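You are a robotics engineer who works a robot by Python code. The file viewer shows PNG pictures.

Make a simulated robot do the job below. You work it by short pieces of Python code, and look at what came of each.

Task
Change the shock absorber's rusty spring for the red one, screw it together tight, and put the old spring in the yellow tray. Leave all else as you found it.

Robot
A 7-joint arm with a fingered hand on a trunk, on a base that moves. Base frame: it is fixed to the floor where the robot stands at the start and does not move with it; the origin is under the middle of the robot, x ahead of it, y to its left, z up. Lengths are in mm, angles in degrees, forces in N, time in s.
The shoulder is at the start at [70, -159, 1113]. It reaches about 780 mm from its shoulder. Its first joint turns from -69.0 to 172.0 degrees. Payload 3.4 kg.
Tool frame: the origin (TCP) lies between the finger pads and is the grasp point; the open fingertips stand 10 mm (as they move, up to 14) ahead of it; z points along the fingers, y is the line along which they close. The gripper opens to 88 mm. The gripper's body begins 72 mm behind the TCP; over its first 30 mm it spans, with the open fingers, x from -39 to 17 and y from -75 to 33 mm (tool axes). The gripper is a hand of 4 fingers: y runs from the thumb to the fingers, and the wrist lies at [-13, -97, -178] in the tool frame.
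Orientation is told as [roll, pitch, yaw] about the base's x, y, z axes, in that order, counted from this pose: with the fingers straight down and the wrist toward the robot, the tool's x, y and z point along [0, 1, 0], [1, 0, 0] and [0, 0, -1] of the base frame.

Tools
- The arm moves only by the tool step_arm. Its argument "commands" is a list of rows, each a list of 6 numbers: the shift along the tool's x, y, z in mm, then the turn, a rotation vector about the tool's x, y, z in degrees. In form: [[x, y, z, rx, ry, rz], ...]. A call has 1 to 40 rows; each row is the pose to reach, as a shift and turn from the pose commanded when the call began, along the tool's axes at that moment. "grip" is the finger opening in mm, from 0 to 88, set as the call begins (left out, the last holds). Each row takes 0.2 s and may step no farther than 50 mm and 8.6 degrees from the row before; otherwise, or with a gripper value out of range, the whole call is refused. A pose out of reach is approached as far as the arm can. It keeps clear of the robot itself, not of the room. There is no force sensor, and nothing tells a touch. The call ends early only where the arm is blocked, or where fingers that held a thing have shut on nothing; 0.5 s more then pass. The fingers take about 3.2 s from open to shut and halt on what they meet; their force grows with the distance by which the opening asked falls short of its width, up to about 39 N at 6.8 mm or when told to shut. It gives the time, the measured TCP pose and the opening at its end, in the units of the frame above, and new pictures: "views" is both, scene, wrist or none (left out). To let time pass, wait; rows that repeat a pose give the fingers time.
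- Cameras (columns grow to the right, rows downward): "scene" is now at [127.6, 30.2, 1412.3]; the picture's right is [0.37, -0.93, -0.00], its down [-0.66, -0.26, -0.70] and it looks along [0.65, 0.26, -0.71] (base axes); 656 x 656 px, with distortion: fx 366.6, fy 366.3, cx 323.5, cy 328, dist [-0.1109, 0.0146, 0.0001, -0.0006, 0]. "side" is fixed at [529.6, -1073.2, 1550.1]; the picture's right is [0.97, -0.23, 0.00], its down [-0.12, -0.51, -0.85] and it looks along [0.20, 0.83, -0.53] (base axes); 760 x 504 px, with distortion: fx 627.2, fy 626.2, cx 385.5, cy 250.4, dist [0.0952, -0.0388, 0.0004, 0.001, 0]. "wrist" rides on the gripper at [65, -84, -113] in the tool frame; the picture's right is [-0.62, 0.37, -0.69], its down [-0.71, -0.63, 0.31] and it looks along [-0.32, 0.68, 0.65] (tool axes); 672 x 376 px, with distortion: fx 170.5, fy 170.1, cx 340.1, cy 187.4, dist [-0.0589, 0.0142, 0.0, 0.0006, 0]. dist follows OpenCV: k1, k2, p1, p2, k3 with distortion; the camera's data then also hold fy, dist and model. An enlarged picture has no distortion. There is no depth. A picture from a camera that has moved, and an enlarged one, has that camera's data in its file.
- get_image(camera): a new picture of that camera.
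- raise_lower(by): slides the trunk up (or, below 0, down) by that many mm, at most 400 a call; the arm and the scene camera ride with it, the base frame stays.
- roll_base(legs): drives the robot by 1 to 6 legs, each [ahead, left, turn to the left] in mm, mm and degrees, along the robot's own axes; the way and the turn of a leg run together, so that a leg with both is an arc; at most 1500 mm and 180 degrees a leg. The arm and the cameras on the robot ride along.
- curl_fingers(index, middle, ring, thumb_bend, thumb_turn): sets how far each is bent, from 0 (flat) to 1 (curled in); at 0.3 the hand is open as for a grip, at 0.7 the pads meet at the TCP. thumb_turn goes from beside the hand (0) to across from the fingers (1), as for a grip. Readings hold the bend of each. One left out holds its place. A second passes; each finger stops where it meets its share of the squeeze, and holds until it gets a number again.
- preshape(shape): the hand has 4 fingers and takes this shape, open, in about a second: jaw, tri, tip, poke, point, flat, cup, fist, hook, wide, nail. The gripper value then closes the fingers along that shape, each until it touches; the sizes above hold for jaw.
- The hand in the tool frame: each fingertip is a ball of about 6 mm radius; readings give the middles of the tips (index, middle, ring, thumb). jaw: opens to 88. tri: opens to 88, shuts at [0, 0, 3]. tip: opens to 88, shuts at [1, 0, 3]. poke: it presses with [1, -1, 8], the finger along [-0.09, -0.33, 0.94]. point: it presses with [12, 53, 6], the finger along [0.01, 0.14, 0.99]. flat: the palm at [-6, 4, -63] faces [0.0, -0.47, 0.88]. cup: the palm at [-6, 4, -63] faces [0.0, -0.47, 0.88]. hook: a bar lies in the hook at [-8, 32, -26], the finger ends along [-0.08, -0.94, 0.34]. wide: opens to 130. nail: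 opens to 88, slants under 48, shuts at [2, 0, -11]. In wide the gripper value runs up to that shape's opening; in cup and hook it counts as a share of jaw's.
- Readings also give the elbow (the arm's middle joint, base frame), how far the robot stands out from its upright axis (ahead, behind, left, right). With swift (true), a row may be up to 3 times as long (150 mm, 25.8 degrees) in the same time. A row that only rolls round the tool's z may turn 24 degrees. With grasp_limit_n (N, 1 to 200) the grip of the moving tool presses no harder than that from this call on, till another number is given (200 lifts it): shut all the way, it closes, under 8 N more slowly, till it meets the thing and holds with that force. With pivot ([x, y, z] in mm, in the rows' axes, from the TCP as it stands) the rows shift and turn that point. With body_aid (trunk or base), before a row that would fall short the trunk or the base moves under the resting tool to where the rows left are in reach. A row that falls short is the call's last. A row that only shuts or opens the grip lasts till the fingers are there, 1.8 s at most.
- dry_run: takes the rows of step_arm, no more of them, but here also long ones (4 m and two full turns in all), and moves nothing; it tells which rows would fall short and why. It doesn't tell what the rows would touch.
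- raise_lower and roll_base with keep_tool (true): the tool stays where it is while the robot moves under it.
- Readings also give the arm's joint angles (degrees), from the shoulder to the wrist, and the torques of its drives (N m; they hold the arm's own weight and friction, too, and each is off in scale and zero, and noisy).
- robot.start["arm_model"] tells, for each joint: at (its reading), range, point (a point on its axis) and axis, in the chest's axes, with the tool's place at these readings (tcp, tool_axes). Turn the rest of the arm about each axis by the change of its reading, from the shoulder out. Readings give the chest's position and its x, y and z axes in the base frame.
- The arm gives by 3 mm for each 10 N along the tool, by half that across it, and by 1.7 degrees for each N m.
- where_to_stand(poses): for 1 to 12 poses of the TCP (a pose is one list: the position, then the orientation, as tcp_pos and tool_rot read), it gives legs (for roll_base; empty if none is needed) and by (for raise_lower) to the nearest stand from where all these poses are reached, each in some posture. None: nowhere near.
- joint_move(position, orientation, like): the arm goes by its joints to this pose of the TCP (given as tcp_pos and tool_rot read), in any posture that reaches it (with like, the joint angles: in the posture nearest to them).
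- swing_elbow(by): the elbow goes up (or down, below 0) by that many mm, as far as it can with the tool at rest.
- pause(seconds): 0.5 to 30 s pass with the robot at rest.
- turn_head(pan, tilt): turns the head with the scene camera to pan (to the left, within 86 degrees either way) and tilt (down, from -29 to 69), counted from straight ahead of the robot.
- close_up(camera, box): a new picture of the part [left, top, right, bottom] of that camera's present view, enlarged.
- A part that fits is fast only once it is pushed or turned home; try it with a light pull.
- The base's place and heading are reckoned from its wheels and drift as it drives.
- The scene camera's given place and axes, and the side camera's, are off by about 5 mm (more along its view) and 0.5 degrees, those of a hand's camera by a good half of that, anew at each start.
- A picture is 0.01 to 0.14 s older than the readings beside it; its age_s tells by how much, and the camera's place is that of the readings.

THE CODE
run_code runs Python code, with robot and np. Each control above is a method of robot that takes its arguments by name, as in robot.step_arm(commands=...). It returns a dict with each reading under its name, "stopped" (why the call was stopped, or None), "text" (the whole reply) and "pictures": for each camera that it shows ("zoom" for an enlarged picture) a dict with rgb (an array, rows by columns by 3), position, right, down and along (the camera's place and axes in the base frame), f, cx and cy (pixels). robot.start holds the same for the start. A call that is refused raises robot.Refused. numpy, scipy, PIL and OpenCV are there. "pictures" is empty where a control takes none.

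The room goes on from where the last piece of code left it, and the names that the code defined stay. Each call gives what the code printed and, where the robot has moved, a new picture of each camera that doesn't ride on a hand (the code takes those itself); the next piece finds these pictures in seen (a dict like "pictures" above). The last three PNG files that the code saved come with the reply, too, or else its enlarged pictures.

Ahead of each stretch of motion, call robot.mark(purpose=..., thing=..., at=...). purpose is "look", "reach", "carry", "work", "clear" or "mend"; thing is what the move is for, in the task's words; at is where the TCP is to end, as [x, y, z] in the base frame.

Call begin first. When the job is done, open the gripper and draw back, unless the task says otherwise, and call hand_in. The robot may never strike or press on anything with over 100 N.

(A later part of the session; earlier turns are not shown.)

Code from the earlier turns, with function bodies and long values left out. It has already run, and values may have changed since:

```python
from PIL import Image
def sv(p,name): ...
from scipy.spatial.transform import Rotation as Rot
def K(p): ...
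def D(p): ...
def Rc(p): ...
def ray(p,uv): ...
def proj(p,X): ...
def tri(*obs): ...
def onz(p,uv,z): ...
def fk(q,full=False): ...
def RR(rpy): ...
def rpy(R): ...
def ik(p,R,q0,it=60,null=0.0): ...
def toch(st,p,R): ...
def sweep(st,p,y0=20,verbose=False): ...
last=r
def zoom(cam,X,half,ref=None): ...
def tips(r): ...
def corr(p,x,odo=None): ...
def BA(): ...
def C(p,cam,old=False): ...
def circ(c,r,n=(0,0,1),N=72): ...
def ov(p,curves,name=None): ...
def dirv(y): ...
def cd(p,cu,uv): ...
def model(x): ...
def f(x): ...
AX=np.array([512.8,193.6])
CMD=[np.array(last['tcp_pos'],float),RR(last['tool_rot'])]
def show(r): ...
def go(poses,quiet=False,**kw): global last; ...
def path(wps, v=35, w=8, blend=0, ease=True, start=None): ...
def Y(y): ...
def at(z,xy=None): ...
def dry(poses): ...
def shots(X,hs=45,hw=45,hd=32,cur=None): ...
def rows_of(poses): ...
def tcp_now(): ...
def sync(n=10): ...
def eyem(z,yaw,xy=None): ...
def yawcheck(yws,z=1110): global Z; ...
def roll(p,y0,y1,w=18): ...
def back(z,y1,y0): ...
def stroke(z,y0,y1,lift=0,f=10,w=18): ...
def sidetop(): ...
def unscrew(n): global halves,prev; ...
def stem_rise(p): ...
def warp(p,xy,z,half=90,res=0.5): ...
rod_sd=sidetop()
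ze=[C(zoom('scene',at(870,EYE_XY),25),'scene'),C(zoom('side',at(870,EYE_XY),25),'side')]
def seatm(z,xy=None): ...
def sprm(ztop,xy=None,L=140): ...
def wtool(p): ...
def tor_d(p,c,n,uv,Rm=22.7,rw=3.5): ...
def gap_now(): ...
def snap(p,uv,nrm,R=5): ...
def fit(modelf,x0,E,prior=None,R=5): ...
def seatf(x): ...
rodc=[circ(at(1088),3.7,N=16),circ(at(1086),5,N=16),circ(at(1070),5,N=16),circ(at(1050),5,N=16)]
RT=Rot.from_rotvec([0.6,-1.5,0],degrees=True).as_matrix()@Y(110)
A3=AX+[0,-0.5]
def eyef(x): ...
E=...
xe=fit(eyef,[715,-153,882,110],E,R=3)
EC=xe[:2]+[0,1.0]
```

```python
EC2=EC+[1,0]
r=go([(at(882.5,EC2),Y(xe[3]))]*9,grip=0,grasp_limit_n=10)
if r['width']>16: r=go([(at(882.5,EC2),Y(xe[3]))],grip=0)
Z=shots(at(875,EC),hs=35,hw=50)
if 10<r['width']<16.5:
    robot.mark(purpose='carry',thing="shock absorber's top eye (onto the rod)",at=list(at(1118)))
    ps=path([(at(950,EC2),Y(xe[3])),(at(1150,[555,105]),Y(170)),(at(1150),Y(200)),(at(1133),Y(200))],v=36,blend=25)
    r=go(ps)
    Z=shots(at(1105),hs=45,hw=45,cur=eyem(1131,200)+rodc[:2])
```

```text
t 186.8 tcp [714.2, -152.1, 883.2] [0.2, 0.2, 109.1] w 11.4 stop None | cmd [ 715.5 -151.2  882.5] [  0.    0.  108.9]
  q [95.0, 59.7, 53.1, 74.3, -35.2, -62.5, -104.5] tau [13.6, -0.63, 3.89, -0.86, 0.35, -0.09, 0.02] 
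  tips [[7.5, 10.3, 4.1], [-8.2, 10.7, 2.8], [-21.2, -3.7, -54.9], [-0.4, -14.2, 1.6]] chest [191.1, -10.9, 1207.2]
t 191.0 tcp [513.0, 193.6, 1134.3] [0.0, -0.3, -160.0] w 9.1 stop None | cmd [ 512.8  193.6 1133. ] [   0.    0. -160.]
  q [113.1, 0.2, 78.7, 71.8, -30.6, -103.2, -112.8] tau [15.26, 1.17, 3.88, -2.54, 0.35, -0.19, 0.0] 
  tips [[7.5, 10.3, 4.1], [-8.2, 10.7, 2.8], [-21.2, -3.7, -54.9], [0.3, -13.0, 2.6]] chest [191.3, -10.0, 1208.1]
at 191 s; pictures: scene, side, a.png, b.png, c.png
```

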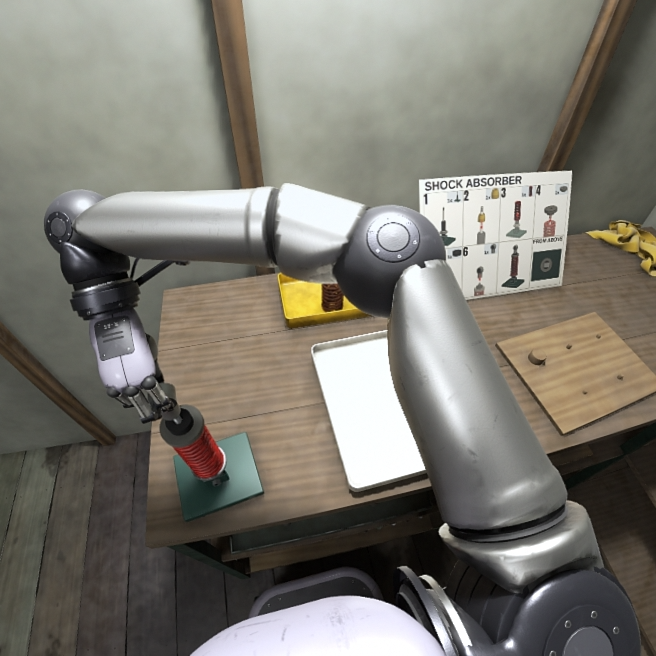

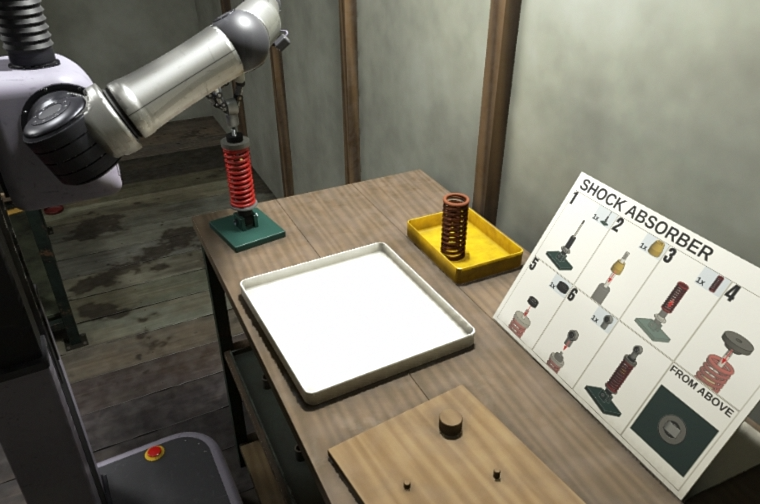

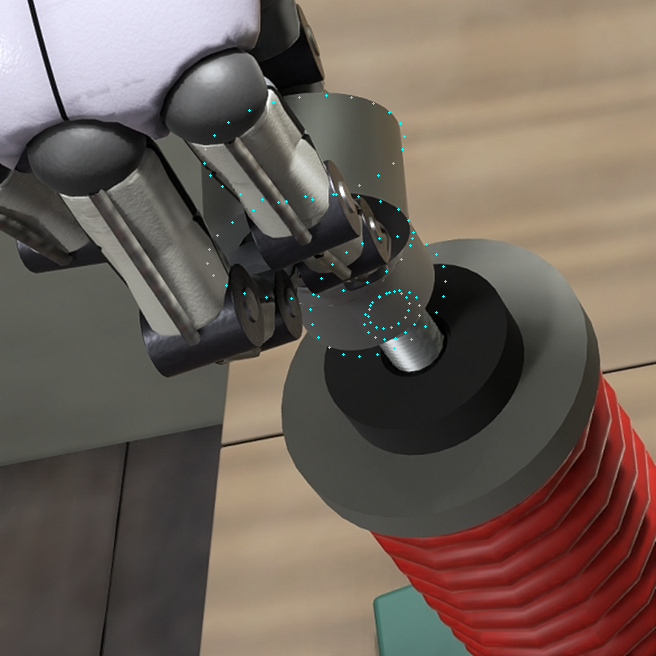

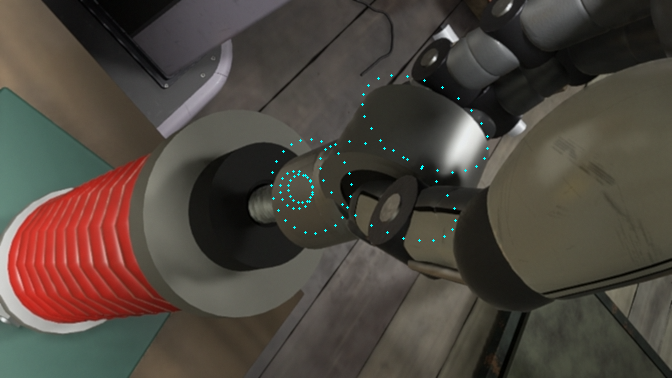

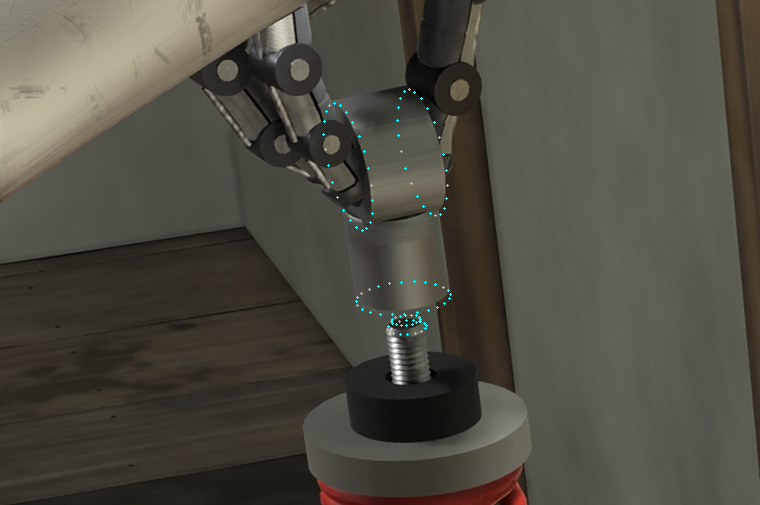

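```python
E=[(Z[0],'f',[(330,93),(375,100),(398,122),(300,94)]),(Z[0],'b',[(390,203),(410,228),(400,262)]),(Z[0],'st',[(352,350),(434,285),(415,320),(320,341)]),
(Z[2],'f',[(446,170),(441,140)]),(Z[2],'b',[(371,195),(366,160),(355,128)]),(Z[2],'st',[(400,312),(370,310),(435,305)])]
xe2=fit(eyef,[512.8,193.6,1131,200,0,0],E,prior=lambda x:[x[4]/3,x[5]/3],R=3)
m=eyef(xe2);print('stem bottom',m['st'].mean(0))
def bright(p,g=0.6):
    q=dict(p);q['rgb']=(255*(p['rgb']/255.)**g).astype(np.uint8);return q
ov(bright(C(zoom('scene',at(1100),25),'scene')),[c[::2] for c in m.values()]+seatm(1056)[2:],'a.png')
ov(bright(C(zoom('side',at(1105),18),'side')),[c[::2] for c in m.values()]+rodc[:2],'b.png')
ov(bright(C(zoom('wrist',at(1095),25),'wrist')),[c[::2] for c in m.values()]+seatm(1056)[2:]+[circ(at(1073),5,N=16)],'c.png');
```

```text
[ 512.86  193.54 1132.21  198.54   -0.59   -2.73] res [ 1.   0.  -2.4  0.8  2.1 -0.2  3.1 -0.8 -1.1  0.4 -0.2 -0.8  1.4 -0.7
 -0.8 -1.3  0.5  1.3  0.1 -0.2 -0.9]
stem bottom [ 513.24  195.3  1095.25]
at 191 s; pictures: a.png, b.png, c.png
```

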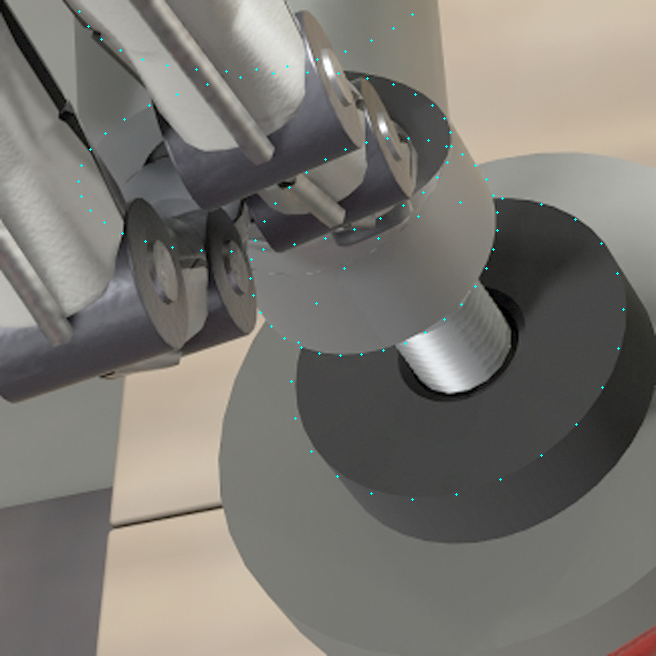

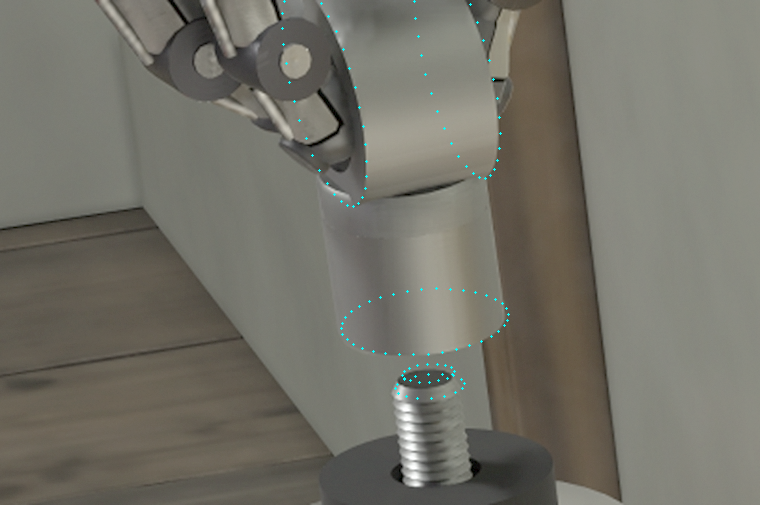

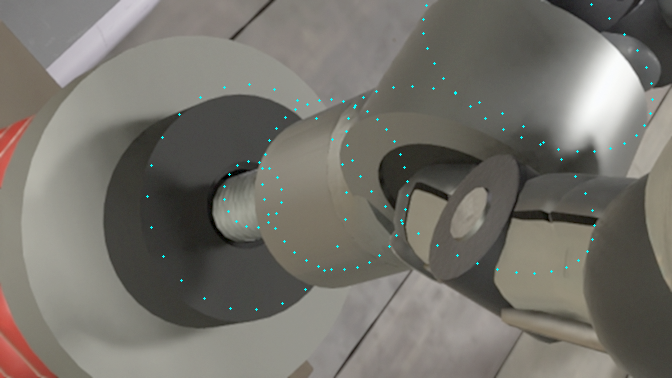

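```python
RE=Rot.from_rotvec([-2.5,0.5,0],degrees=True).as_matrix()@Y(200)
A4=AX+[-0.2,-0.3]
r=go([(at(z,A4),RE) for z in (1132,1130,1127.5,1125,1122.5,1120,1117.5,1115.5)])
s=sidetop();print('rise',stem_rise(s))
Z=shots(at(1095),hs=35,hw=40,hd=22,cur=eyem(1116,199))
```

```text
t 193.1 tcp [513.2, 192.7, 1117.6] [2.2, -1.1, -160.0] w 10.5 stop None | cmd [ 512.6  193.3 1115.5] [   2.2   -1.3 -160. ]
  q [111.8, -1.4, 76.8, 70.7, -31.1, -103.4, -112.9] tau [15.33, 1.95, 3.84, -2.82, 0.0, 0.14, -0.01] 
  tips [[8.9, 9.7, 4.2], [-8.2, 10.7, 2.8], [-21.2, -3.7, -54.9], [-0.7, -12.3, 2.3]] chest [190.3, -9.1, 1207.8]
rise 5.972053412708233
at 193 s; pictures: scene, side, a.png, b.png, c.png
```

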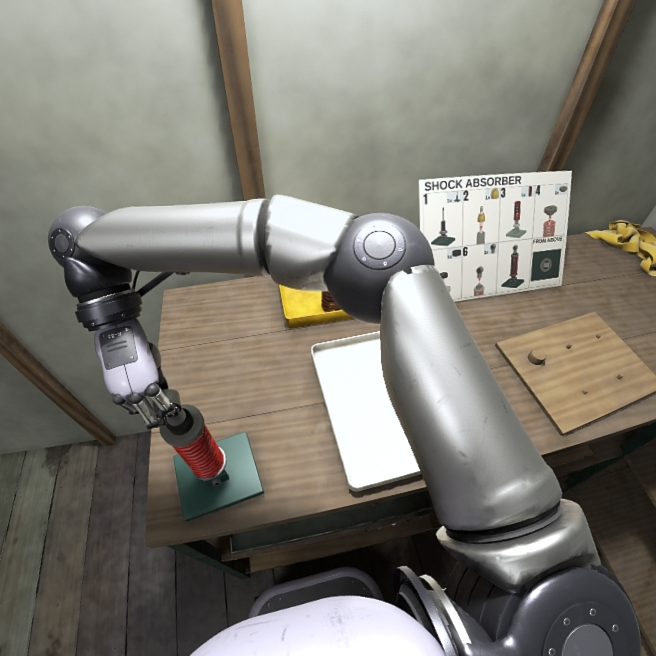

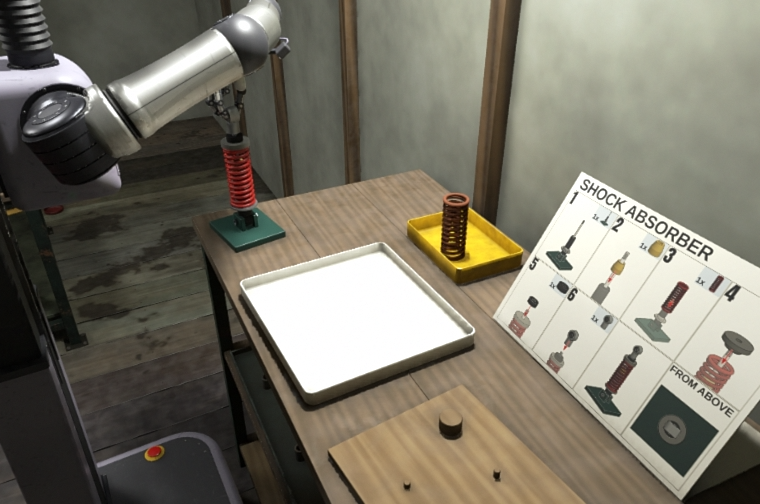

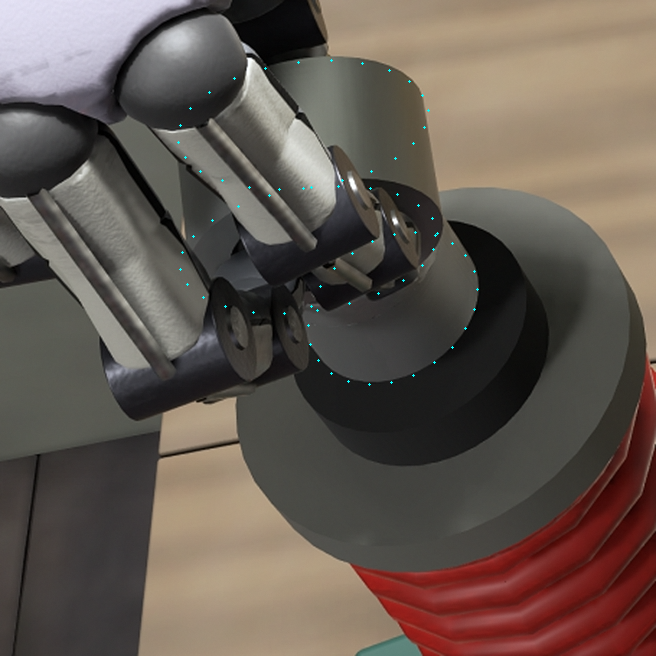

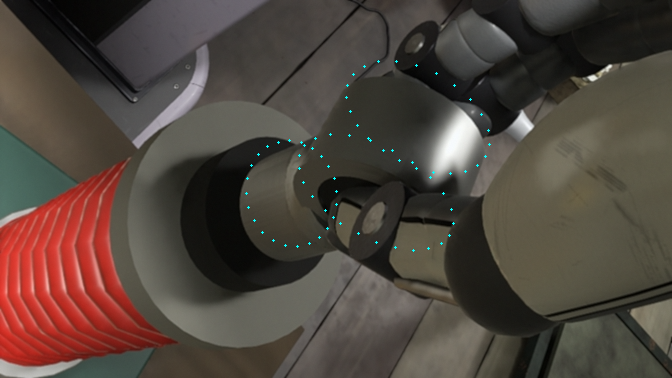

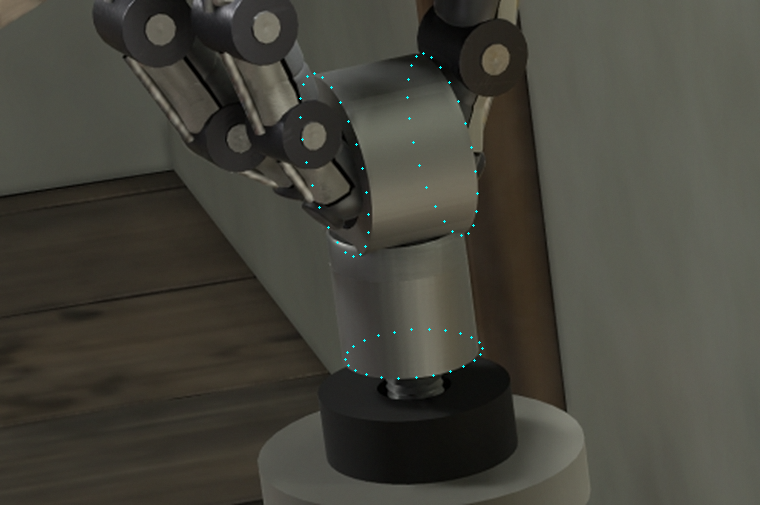

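```python
robot.mark(purpose='work',thing="shock absorber's top eye (screw on)",at=list(at(1112)))
angs=np.r_[4,np.linspace(12,180,21),185,188]
ps=[(at(1115-0.8*a/188,A4),Rot.from_euler('z',-a,degrees=True).as_matrix()@RE) for a in angs]
r=go(ps)
s=sidetop();print('rise',stem_rise(s))
Z=shots(at(1100),hs=35,hw=40,hd=22,cur=eyem(1115.2,15))
```

```text
t 198.7 tcp [515.6, 194.0, 1115.4] [2.1, -1.5, 12.3] w 11.1 stop None | cmd [ 512.6  193.3 1114.2] [ 2.2 -1.3 12. ]
  q [155.2, 1.0, 61.5, 121.2, -78.2, -53.9, 113.1] tau [7.25, 1.71, 3.09, -2.0, 0.63, 0.51, 0.02] 
  tips [[6.9, 11.4, 3.9], [-6.9, 12.9, 2.9], [-21.2, -3.7, -54.9], [1.4, -11.8, 1.0]] chest [192.1, -8.7, 1207.2]
rise 5.1867130463762345
at 199 s; pictures: scene, side, a.png, b.png, c.png
```

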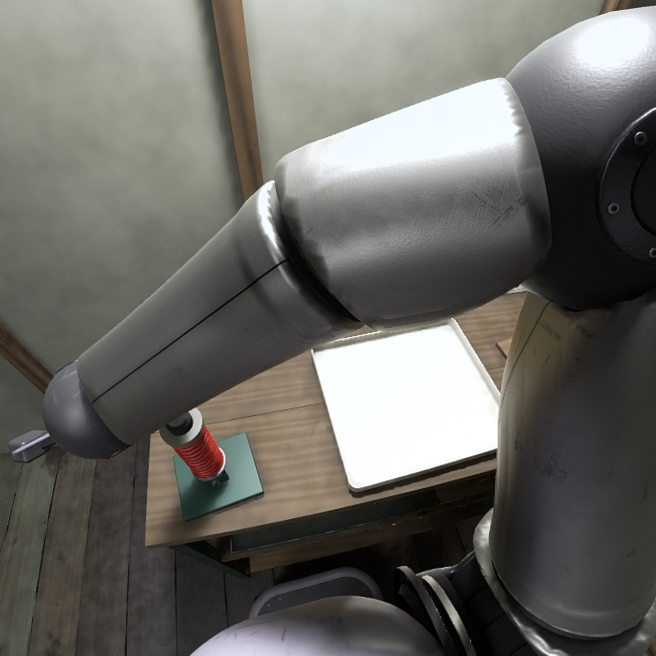

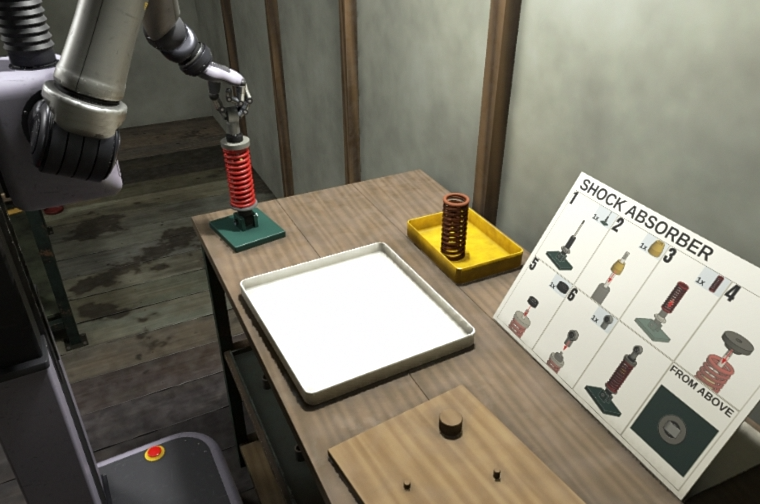

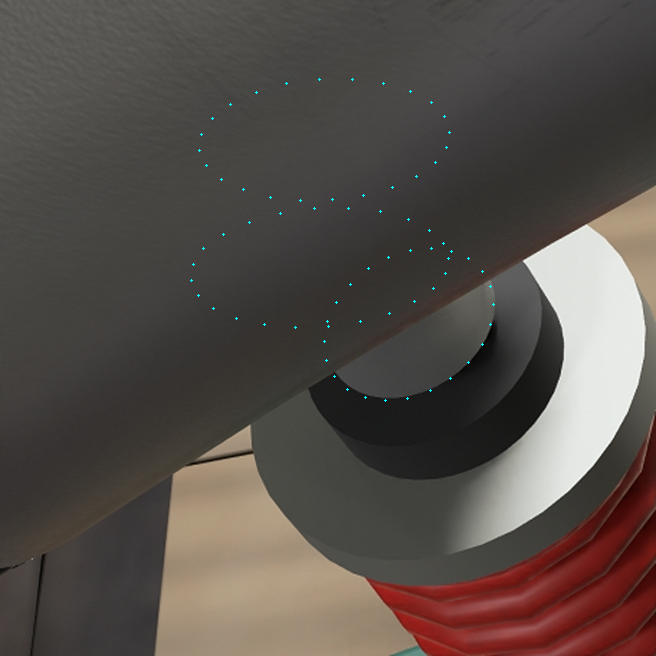

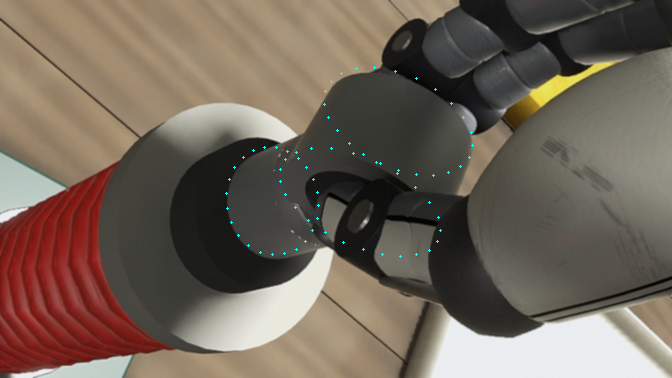

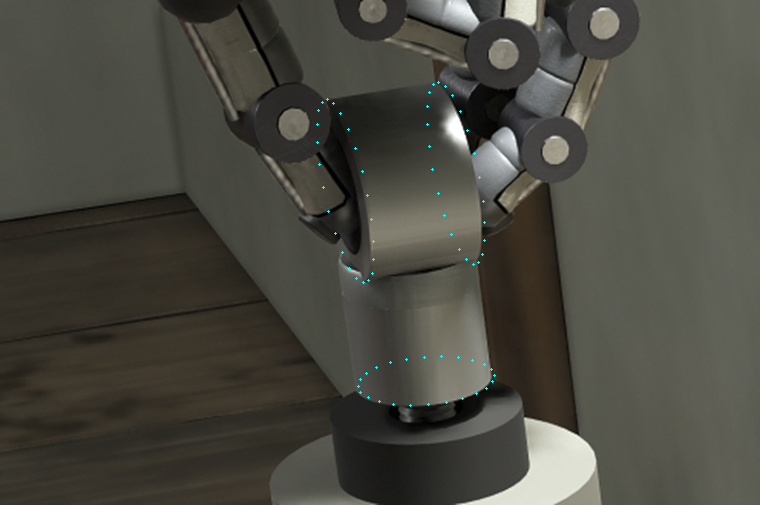

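```python
def mz(q,tau):
    p,R,ps,ax=fk(np.array(q,float),True);M=np.linalg.solve(ax[4:7],np.array(tau[4:7]));rr=p-ps[5]
    return round(float(M@rr/rr[2]),2)
print('break loose',mz([140.3,21.2,61.6,124.6,-84.9,-34.2,53.1],[12.37,1.46,6.23,-4.53,0.16,1.92,0.16]),'free',mz([151.7,4.3,62.0,121.7,-81.4,-51.9,103.2],[8.52,2.48,2.29,-4.57,-0.16,-0.18,0.0]),mz([113.3,27.1,71.5,113.4,-60.2,-40.0,-21.2],[13.34,0.09,4.18,-1.41,0.05,0.45,0.01]))
def stem_rise2(p,h):
    g=p['rgb'][:,362:385].astype(float).mean((1,2));d=g[1:]-g[:-1];c=int(308.7-3.85*h);i=c-5+np.argmin(d[c-5:c+6])
    w=np.clip(-d[i-1:i+2],0,None);v=(w*np.arange(i-1,i+2)).sum()/w.sum()+.5
    return (308.7-v)/3.85
def back2(z,y1,y0):
    return go([(CMD[0].copy(),CMD[1])]*2+[(at(z),Y(y1))]+roll(at(z),y1,y0,22),grip=47,quiet=True)
h=5.19;SS=[]
for k in range(6):
    z=1111.3+h
    back2(z,12,197); r=stroke(z,197,12)
    s=sidetop();SS.append(s);h2=stem_rise2(s,h-0.75);print(k,'rise',round(h2,2),'Mz',mz(r['joint angles'],r['joint torques']))
    ok=0.55<h-h2<1.0;h=h2
    if not ok: print('change');break
Image.fromarray(np.hstack([ov(p,eyem(1110+h,17))[40:440,250:500] for p in SS])).save('c.png')
```

```text
break loose 0.16 free -0.0 0.0
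t 208.6 tcp [513.8, 193.1, 1115.5] [0.2, -0.1, 12.1] w 14.0 stop None | cmd [ 512.8  193.6 1116.5] [ 0.  0. 12.]
  q [156.1, -0.7, 60.8, 119.2, -73.8, -53.9, 109.0] tau [8.79, 3.3, 3.17, -4.88, 0.06, 0.13, 0.07] 
  tips [[7.8, 12.4, 2.8], [-8.0, 11.9, 4.3], [-21.0, -4.0, -55.2], [0.0, -12.3, 1.5]] chest [191.6, -9.9, 1207.7]
0 rise 4.41 Mz -0.06
t 218.9 tcp [514.6, 193.4, 1115.9] [0.0, 0.0, 11.9] w 13.0 stop None | cmd [ 512.8  193.6 1115.7] [ 0.  0. 12.]
  q [158.3, -2.3, 59.4, 119.0, -71.4, -51.7, 108.0] tau [9.12, 3.33, 2.63, -4.13, 0.09, 0.31, 0.07] 
  tips [[7.9, 11.0, 4.1], [-6.8, 12.1, 3.2], [-20.3, -2.9, -55.6], [0.0, -13.7, 1.5]] chest [191.7, -8.1, 1208.0]
1 rise 3.63 Mz -0.04
t 229.0 tcp [513.4, 193.5, 1114.5] [0.0, 0.0, 11.9] w 12.8 stop None | cmd [ 512.8  193.6 1114.9] [ 0.  0. 12.]
  q [155.0, -0.2, 61.3, 119.2, -74.5, -54.9, 109.4] tau [10.03, 3.41, 2.74, -4.55, -0.12, 0.2, 0.07] 
  tips [[6.9, 13.1, 3.1], [-6.6, 12.0, 3.3], [-20.8, -3.9, -55.6], [0.8, -11.3, 2.1]] chest [191.2, -10.2, 1206.8]
2 rise 2.7 Mz -0.03
t 239.0 tcp [515.4, 193.8, 1113.3] [0.2, -0.1, 11.8] w 11.3 stop None | cmd [ 512.8  193.6 1114. ] [ 0.  0. 12.]
  q [157.1, -1.7, 60.0, 119.2, -73.0, -52.7, 109.4] tau [8.07, 3.76, 3.2, -3.81, 0.15, 0.24, 0.08] 
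  tips [[6.9, 10.4, 4.3], [-8.1, 11.7, 2.4], [-20.8, -4.0, -55.2], [-0.3, -12.9, 2.4]] chest [191.2, -8.8, 1207.8]
3 rise 2.06 Mz -0.07
t 248.7 tcp [516.3, 192.6, 1113.7] [0.1, 0.2, 11.9] w 12.4 stop None | cmd [ 512.8  193.6 1113.4] [ 0.  0. 12.]
  q [156.4, -1.2, 60.2, 119.2, -73.3, -53.2, 108.9] tau [9.89, 3.57, 2.87, -4.98, 0.03, 0.13, 0.08] 
  tips [[8.8, 12.2, 3.9], [-7.4, 11.6, 2.6], [-21.3, -4.5, -54.7], [0.9, -13.1, 2.0]] chest [190.8, -8.9, 1206.5]
4 rise 1.3 Mz -0.07
t 258.6 tcp [514.3, 194.4, 1112.3] [0.0, -0.1, 12.1] w 12.2 stop None | cmd [ 512.8  193.6 1112.6] [ 0.  0. 12.]
  q [155.5, -0.9, 60.8, 119.3, -74.5, -54.1, 109.8] tau [9.31, 3.07, 2.84, -3.65, 0.12, 0.25, 0.07] 
  tips [[6.9, 12.3, 3.7], [-6.4, 12.1, 4.7], [-20.9, -2.8, -54.9], [0.0, -12.6, 1.7]] chest [191.8, -9.0, 1206.5]
5 rise 0.59 Mz -0.06
at 259 s; pictures: scene, side, c.png
```

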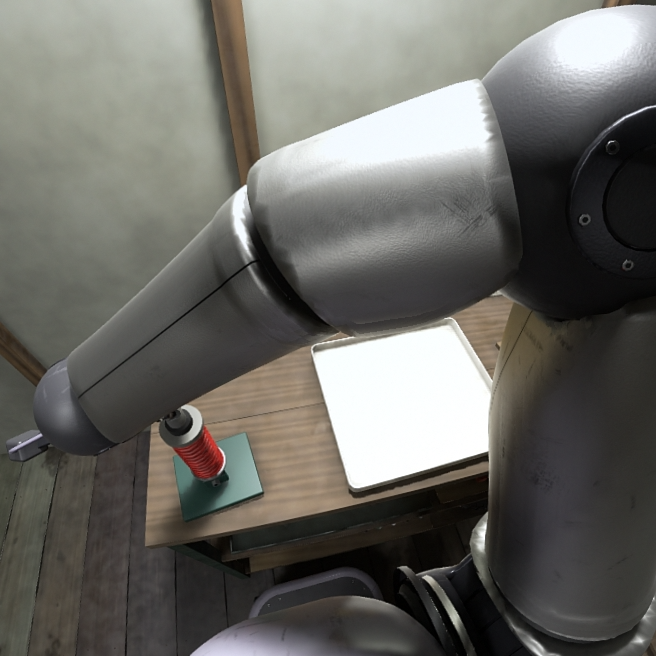

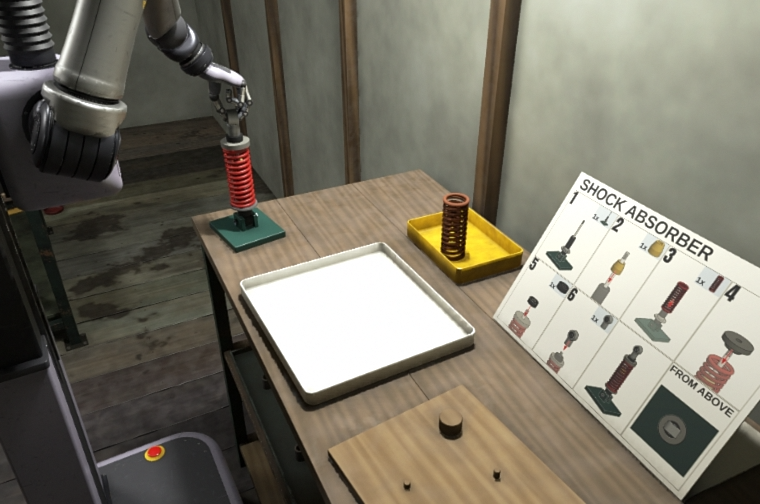

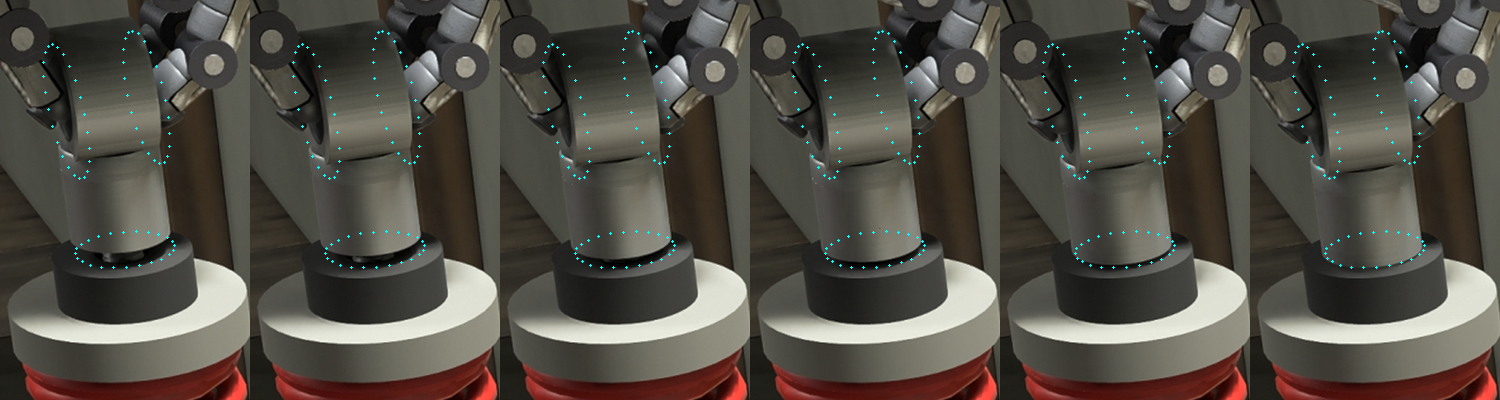

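```python
z=1111.5
back2(z,12,191); r=stroke(z,191,22)
print('Mz',mz(r['joint angles'],r['joint torques']))
def yawstrip(yws,z=1110):
    s=sidetop();Image.fromarray(np.hstack([ov(bright(s,.8),eyem(z,y,AX-[.3,.2]))[50:350,260:460] for y in yws])).resize((300*len(yws),450)).save('c.png');return s
s=yawstrip((15,22.5,30,40,50))
dry([(at(z),Y(22-8*k)) for k in range(1,11)])
```

```text
t 268.4 tcp [516.2, 194.6, 1111.0] [0.1, 0.1, 21.8] w 12.5 stop None | cmd [ 512.8  193.6 1111.5] [ 0.  0. 22.]
  q [154.0, 2.9, 60.3, 122.1, -80.0, -49.5, 103.9] tau [9.28, 2.49, 2.72, -3.25, 0.29, -0.09, 0.03] 
  tips [[8.3, 11.1, 4.1], [-7.7, 11.4, 3.6], [-21.2, -4.6, -53.7], [-0.4, -12.1, 1.8]] chest [192.5, -7.3, 1206.9]
Mz -0.09
every row is in reach
fingertips at the last pose, as now bent (base frame): [[525.0, 188.0, 1108.0], [513.0, 180.0, 1109.0], [493.0, 186.0, 1167.0], [506.0, 204.0, 1110.0]]
at 268 s; pictures: scene, side, c.png
```

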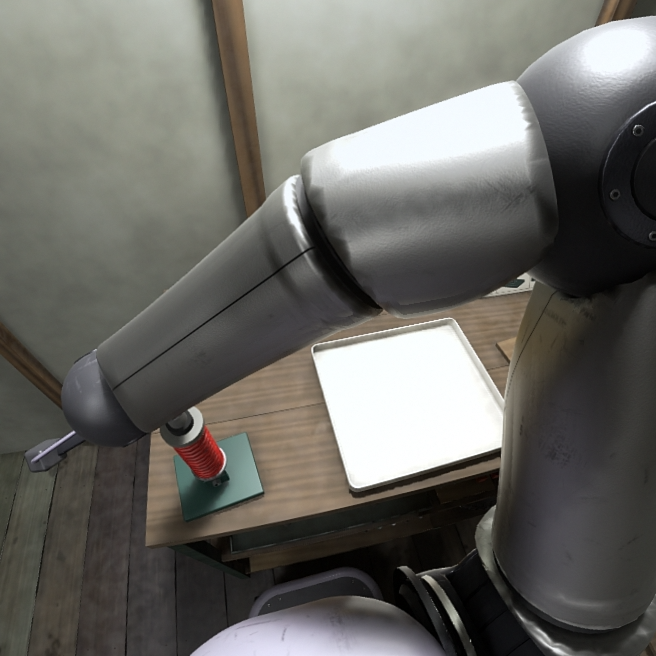

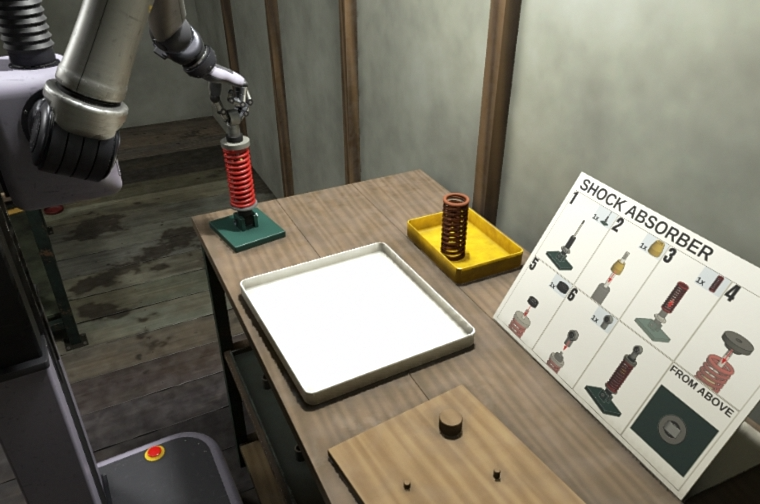

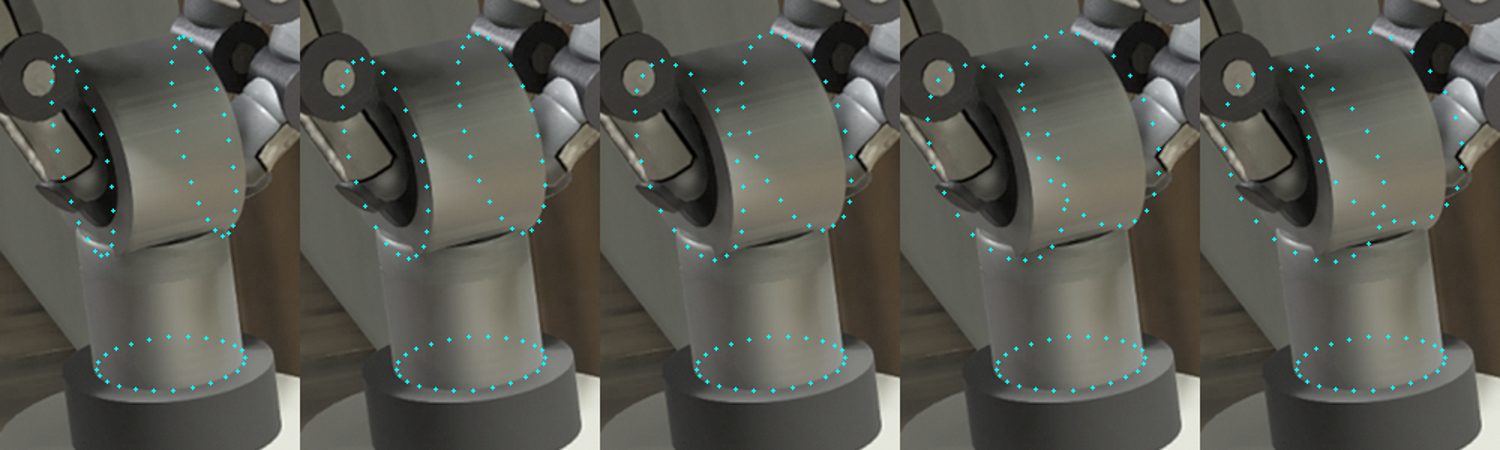

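```python
robot.mark(purpose='work',thing="shock absorber's top eye (tighten)",at=list(at(z)))
r=go([(at(z),Y(22-a)) for a in (1,4,9,16,23,30,36,41,45)],grip=0,grasp_limit_n=200)
print('Mz',mz(r['joint angles'],r['joint torques']))
Z=shots(at(1105),cur=eyem(1110,22.5))
s=yawstrip((-20,-5,5,15,22.5))
```

```text
t 270.9 tcp [514.4, 194.5, 1110.4] [-0.2, -0.7, -22.8] w 7.6 stop None | cmd [ 512.8  193.6 1111.5] [  0.   0. -23.]
  q [151.0, -10.9, 62.9, 105.5, -60.8, -75.8, 130.7] tau [10.2, 4.85, 2.88, -5.35, 0.33, 0.01, 0.08] 
  tips [[7.3, 10.0, 2.5], [-7.7, 11.4, 3.6], [-21.2, -4.6, -53.7], [-1.5, -11.2, 0.1]] chest [190.8, -9.2, 1206.0]
Mz -0.14
at 271 s; pictures: scene, side, a.png, b.png, c.png
```

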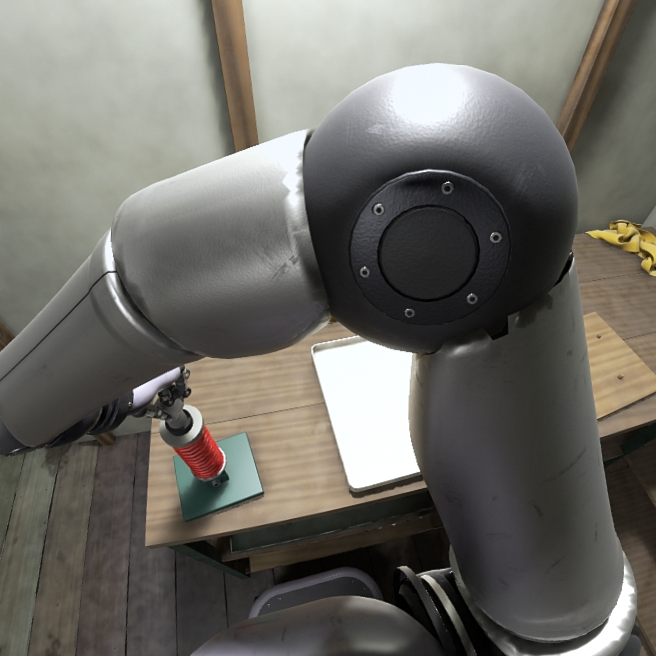

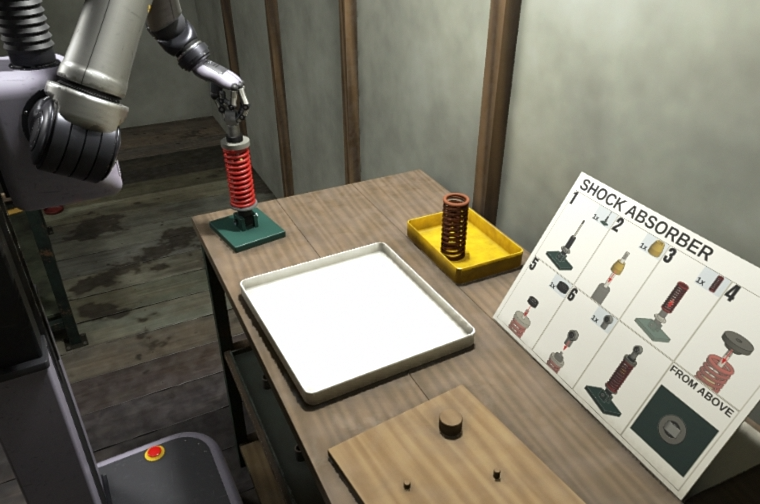

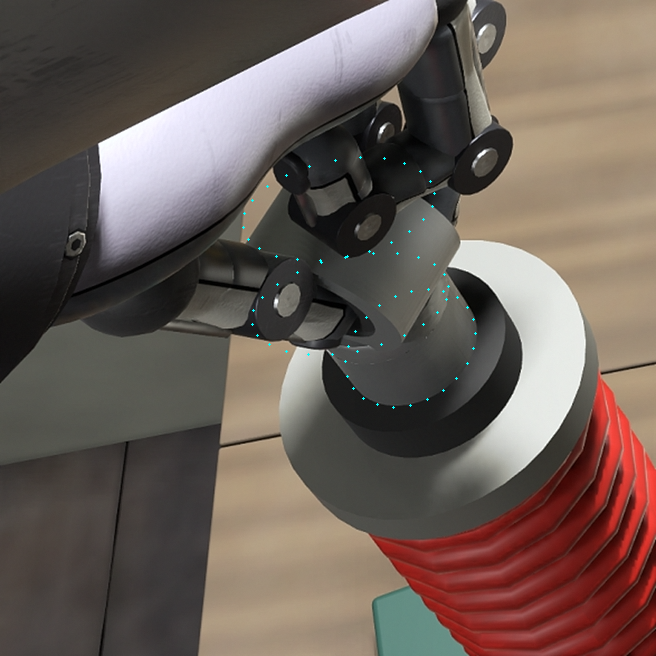

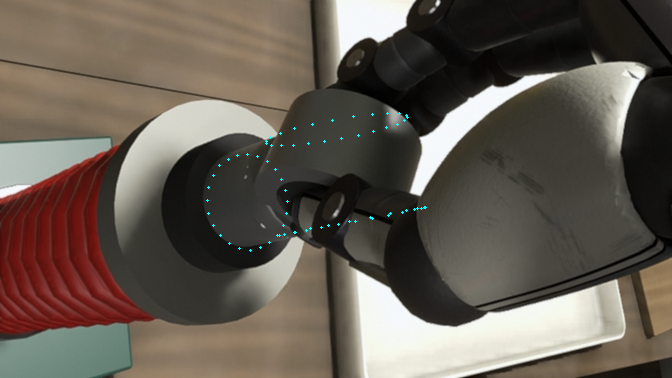

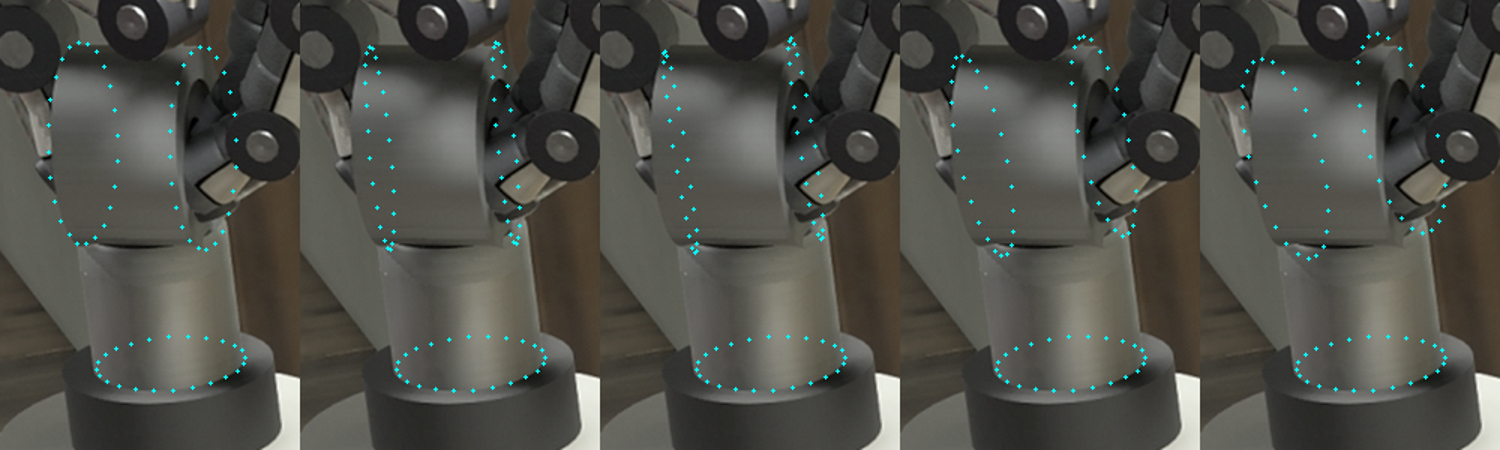

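```python
dry([(at(z),Y(-23-8*k)) for k in range(1,8)])
r=go([(at(z),Y(-23-a)) for a in (3,8,14,20,25,28)])
print('Mz',mz(r['joint angles'],r['joint torques']),r['elbow'])
Z=shots(at(1105),cur=eyem(1110,-16))
s=yawstrip((-50,-40,-30,-22,-15))
```

```text
every row is in reach
fingertips at the last pose, as now bent (base frame): [[523.0, 185.0, 1109.0], [508.0, 180.0, 1109.0], [491.0, 194.0, 1167.0], [509.0, 204.0, 1111.0]]
t 272.7 tcp [514.9, 194.4, 1110.3] [0.0, -0.9, -50.5] w 7.2 stop None | cmd [ 512.8  193.6 1111.5] [  0.   0. -51.]
  q [142.7, -15.0, 63.3, 92.6, -52.8, -92.4, 148.5] tau [10.34, 5.07, 3.8, -4.5, 0.89, -0.45, 0.06] 
  tips [[8.1, 9.2, 2.9], [-6.1, 13.1, 4.3], [-21.2, -4.6, -53.7], [-3.9, -11.2, 1.6]] chest [192.4, -8.0, 1207.5]
Mz -0.24 [438.9, -4.8, 1410.2]
at 273 s; pictures: scene, side, a.png, b.png, c.png
```

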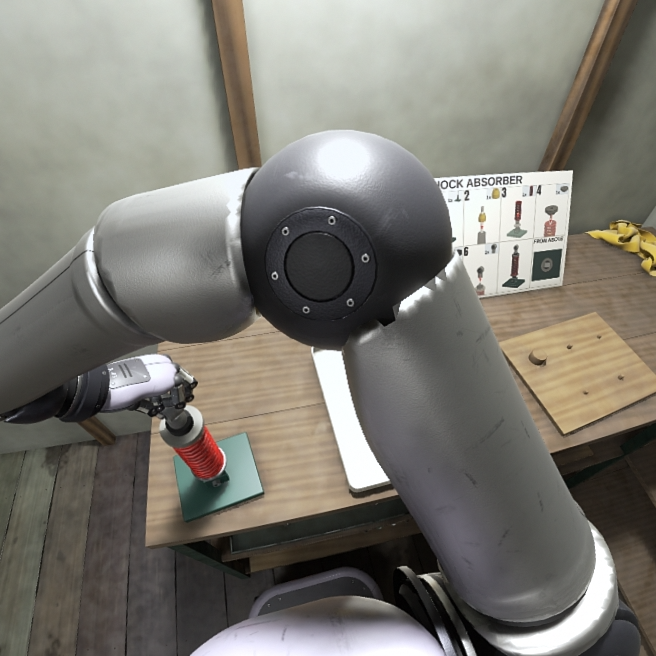

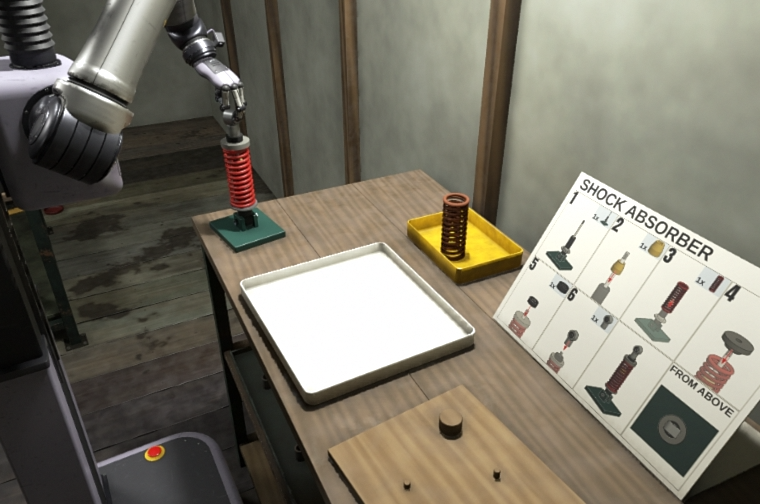

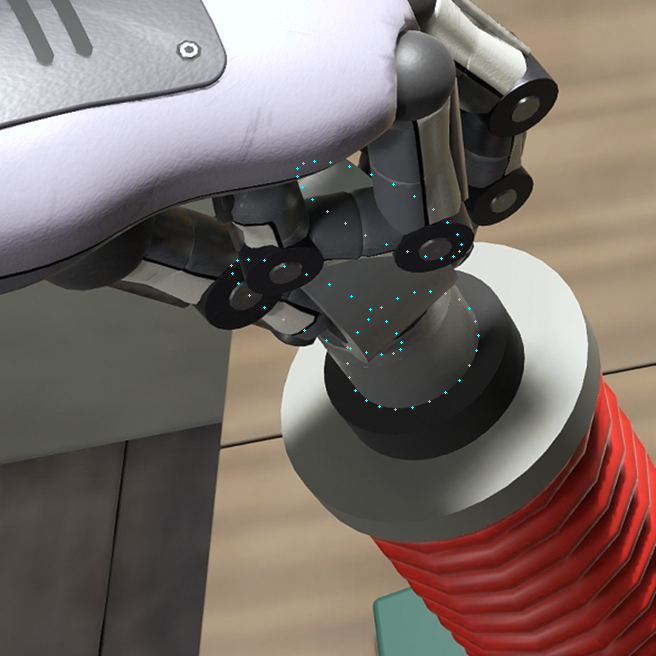

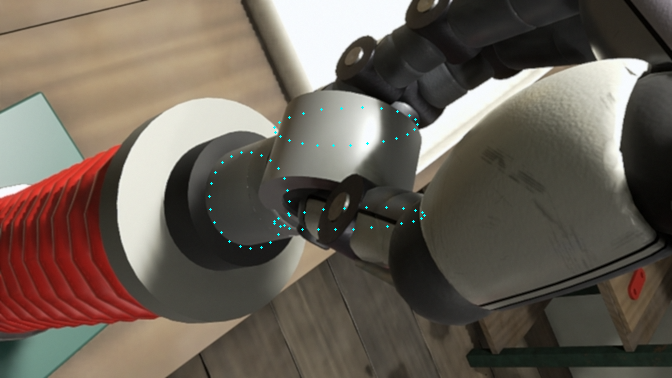

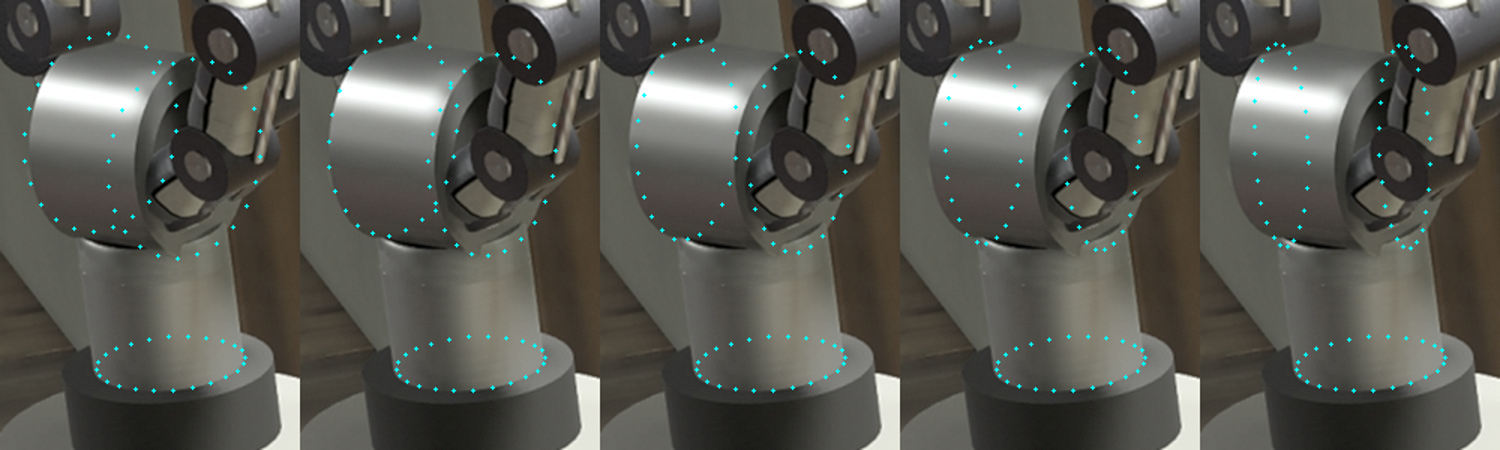

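```python
r=go([(at(z),Y(-51-a)) for a in (3,8,14,20,24,26)])
print('Mz',mz(r['joint angles'],r['joint torques']),r['elbow'])
Z=shots(at(1105),cur=eyem(1110,-38))
s=yawstrip((-70,-60,-52,-45,-38))
```

```text
t 274.3 tcp [515.7, 192.9, 1110.8] [0.4, -0.8, -76.2] w 7.2 stop None | cmd [ 512.8  193.6 1111.5] [  0.   0. -77.]
  q [134.5, -16.8, 62.8, 81.0, -45.4, -103.7, 167.1] tau [12.62, 4.31, 4.06, -4.46, 1.35, 0.19, 0.18] 
  tips [[8.6, 7.3, 3.1], [-4.7, 14.0, 4.2], [-21.2, -4.6, -53.7], [-5.9, -11.3, 0.8]] chest [191.9, -9.8, 1207.7]
Mz -0.47 [460.7, 8.8, 1382.5]
at 274 s; pictures: scene, side, a.png, b.png, c.png
```

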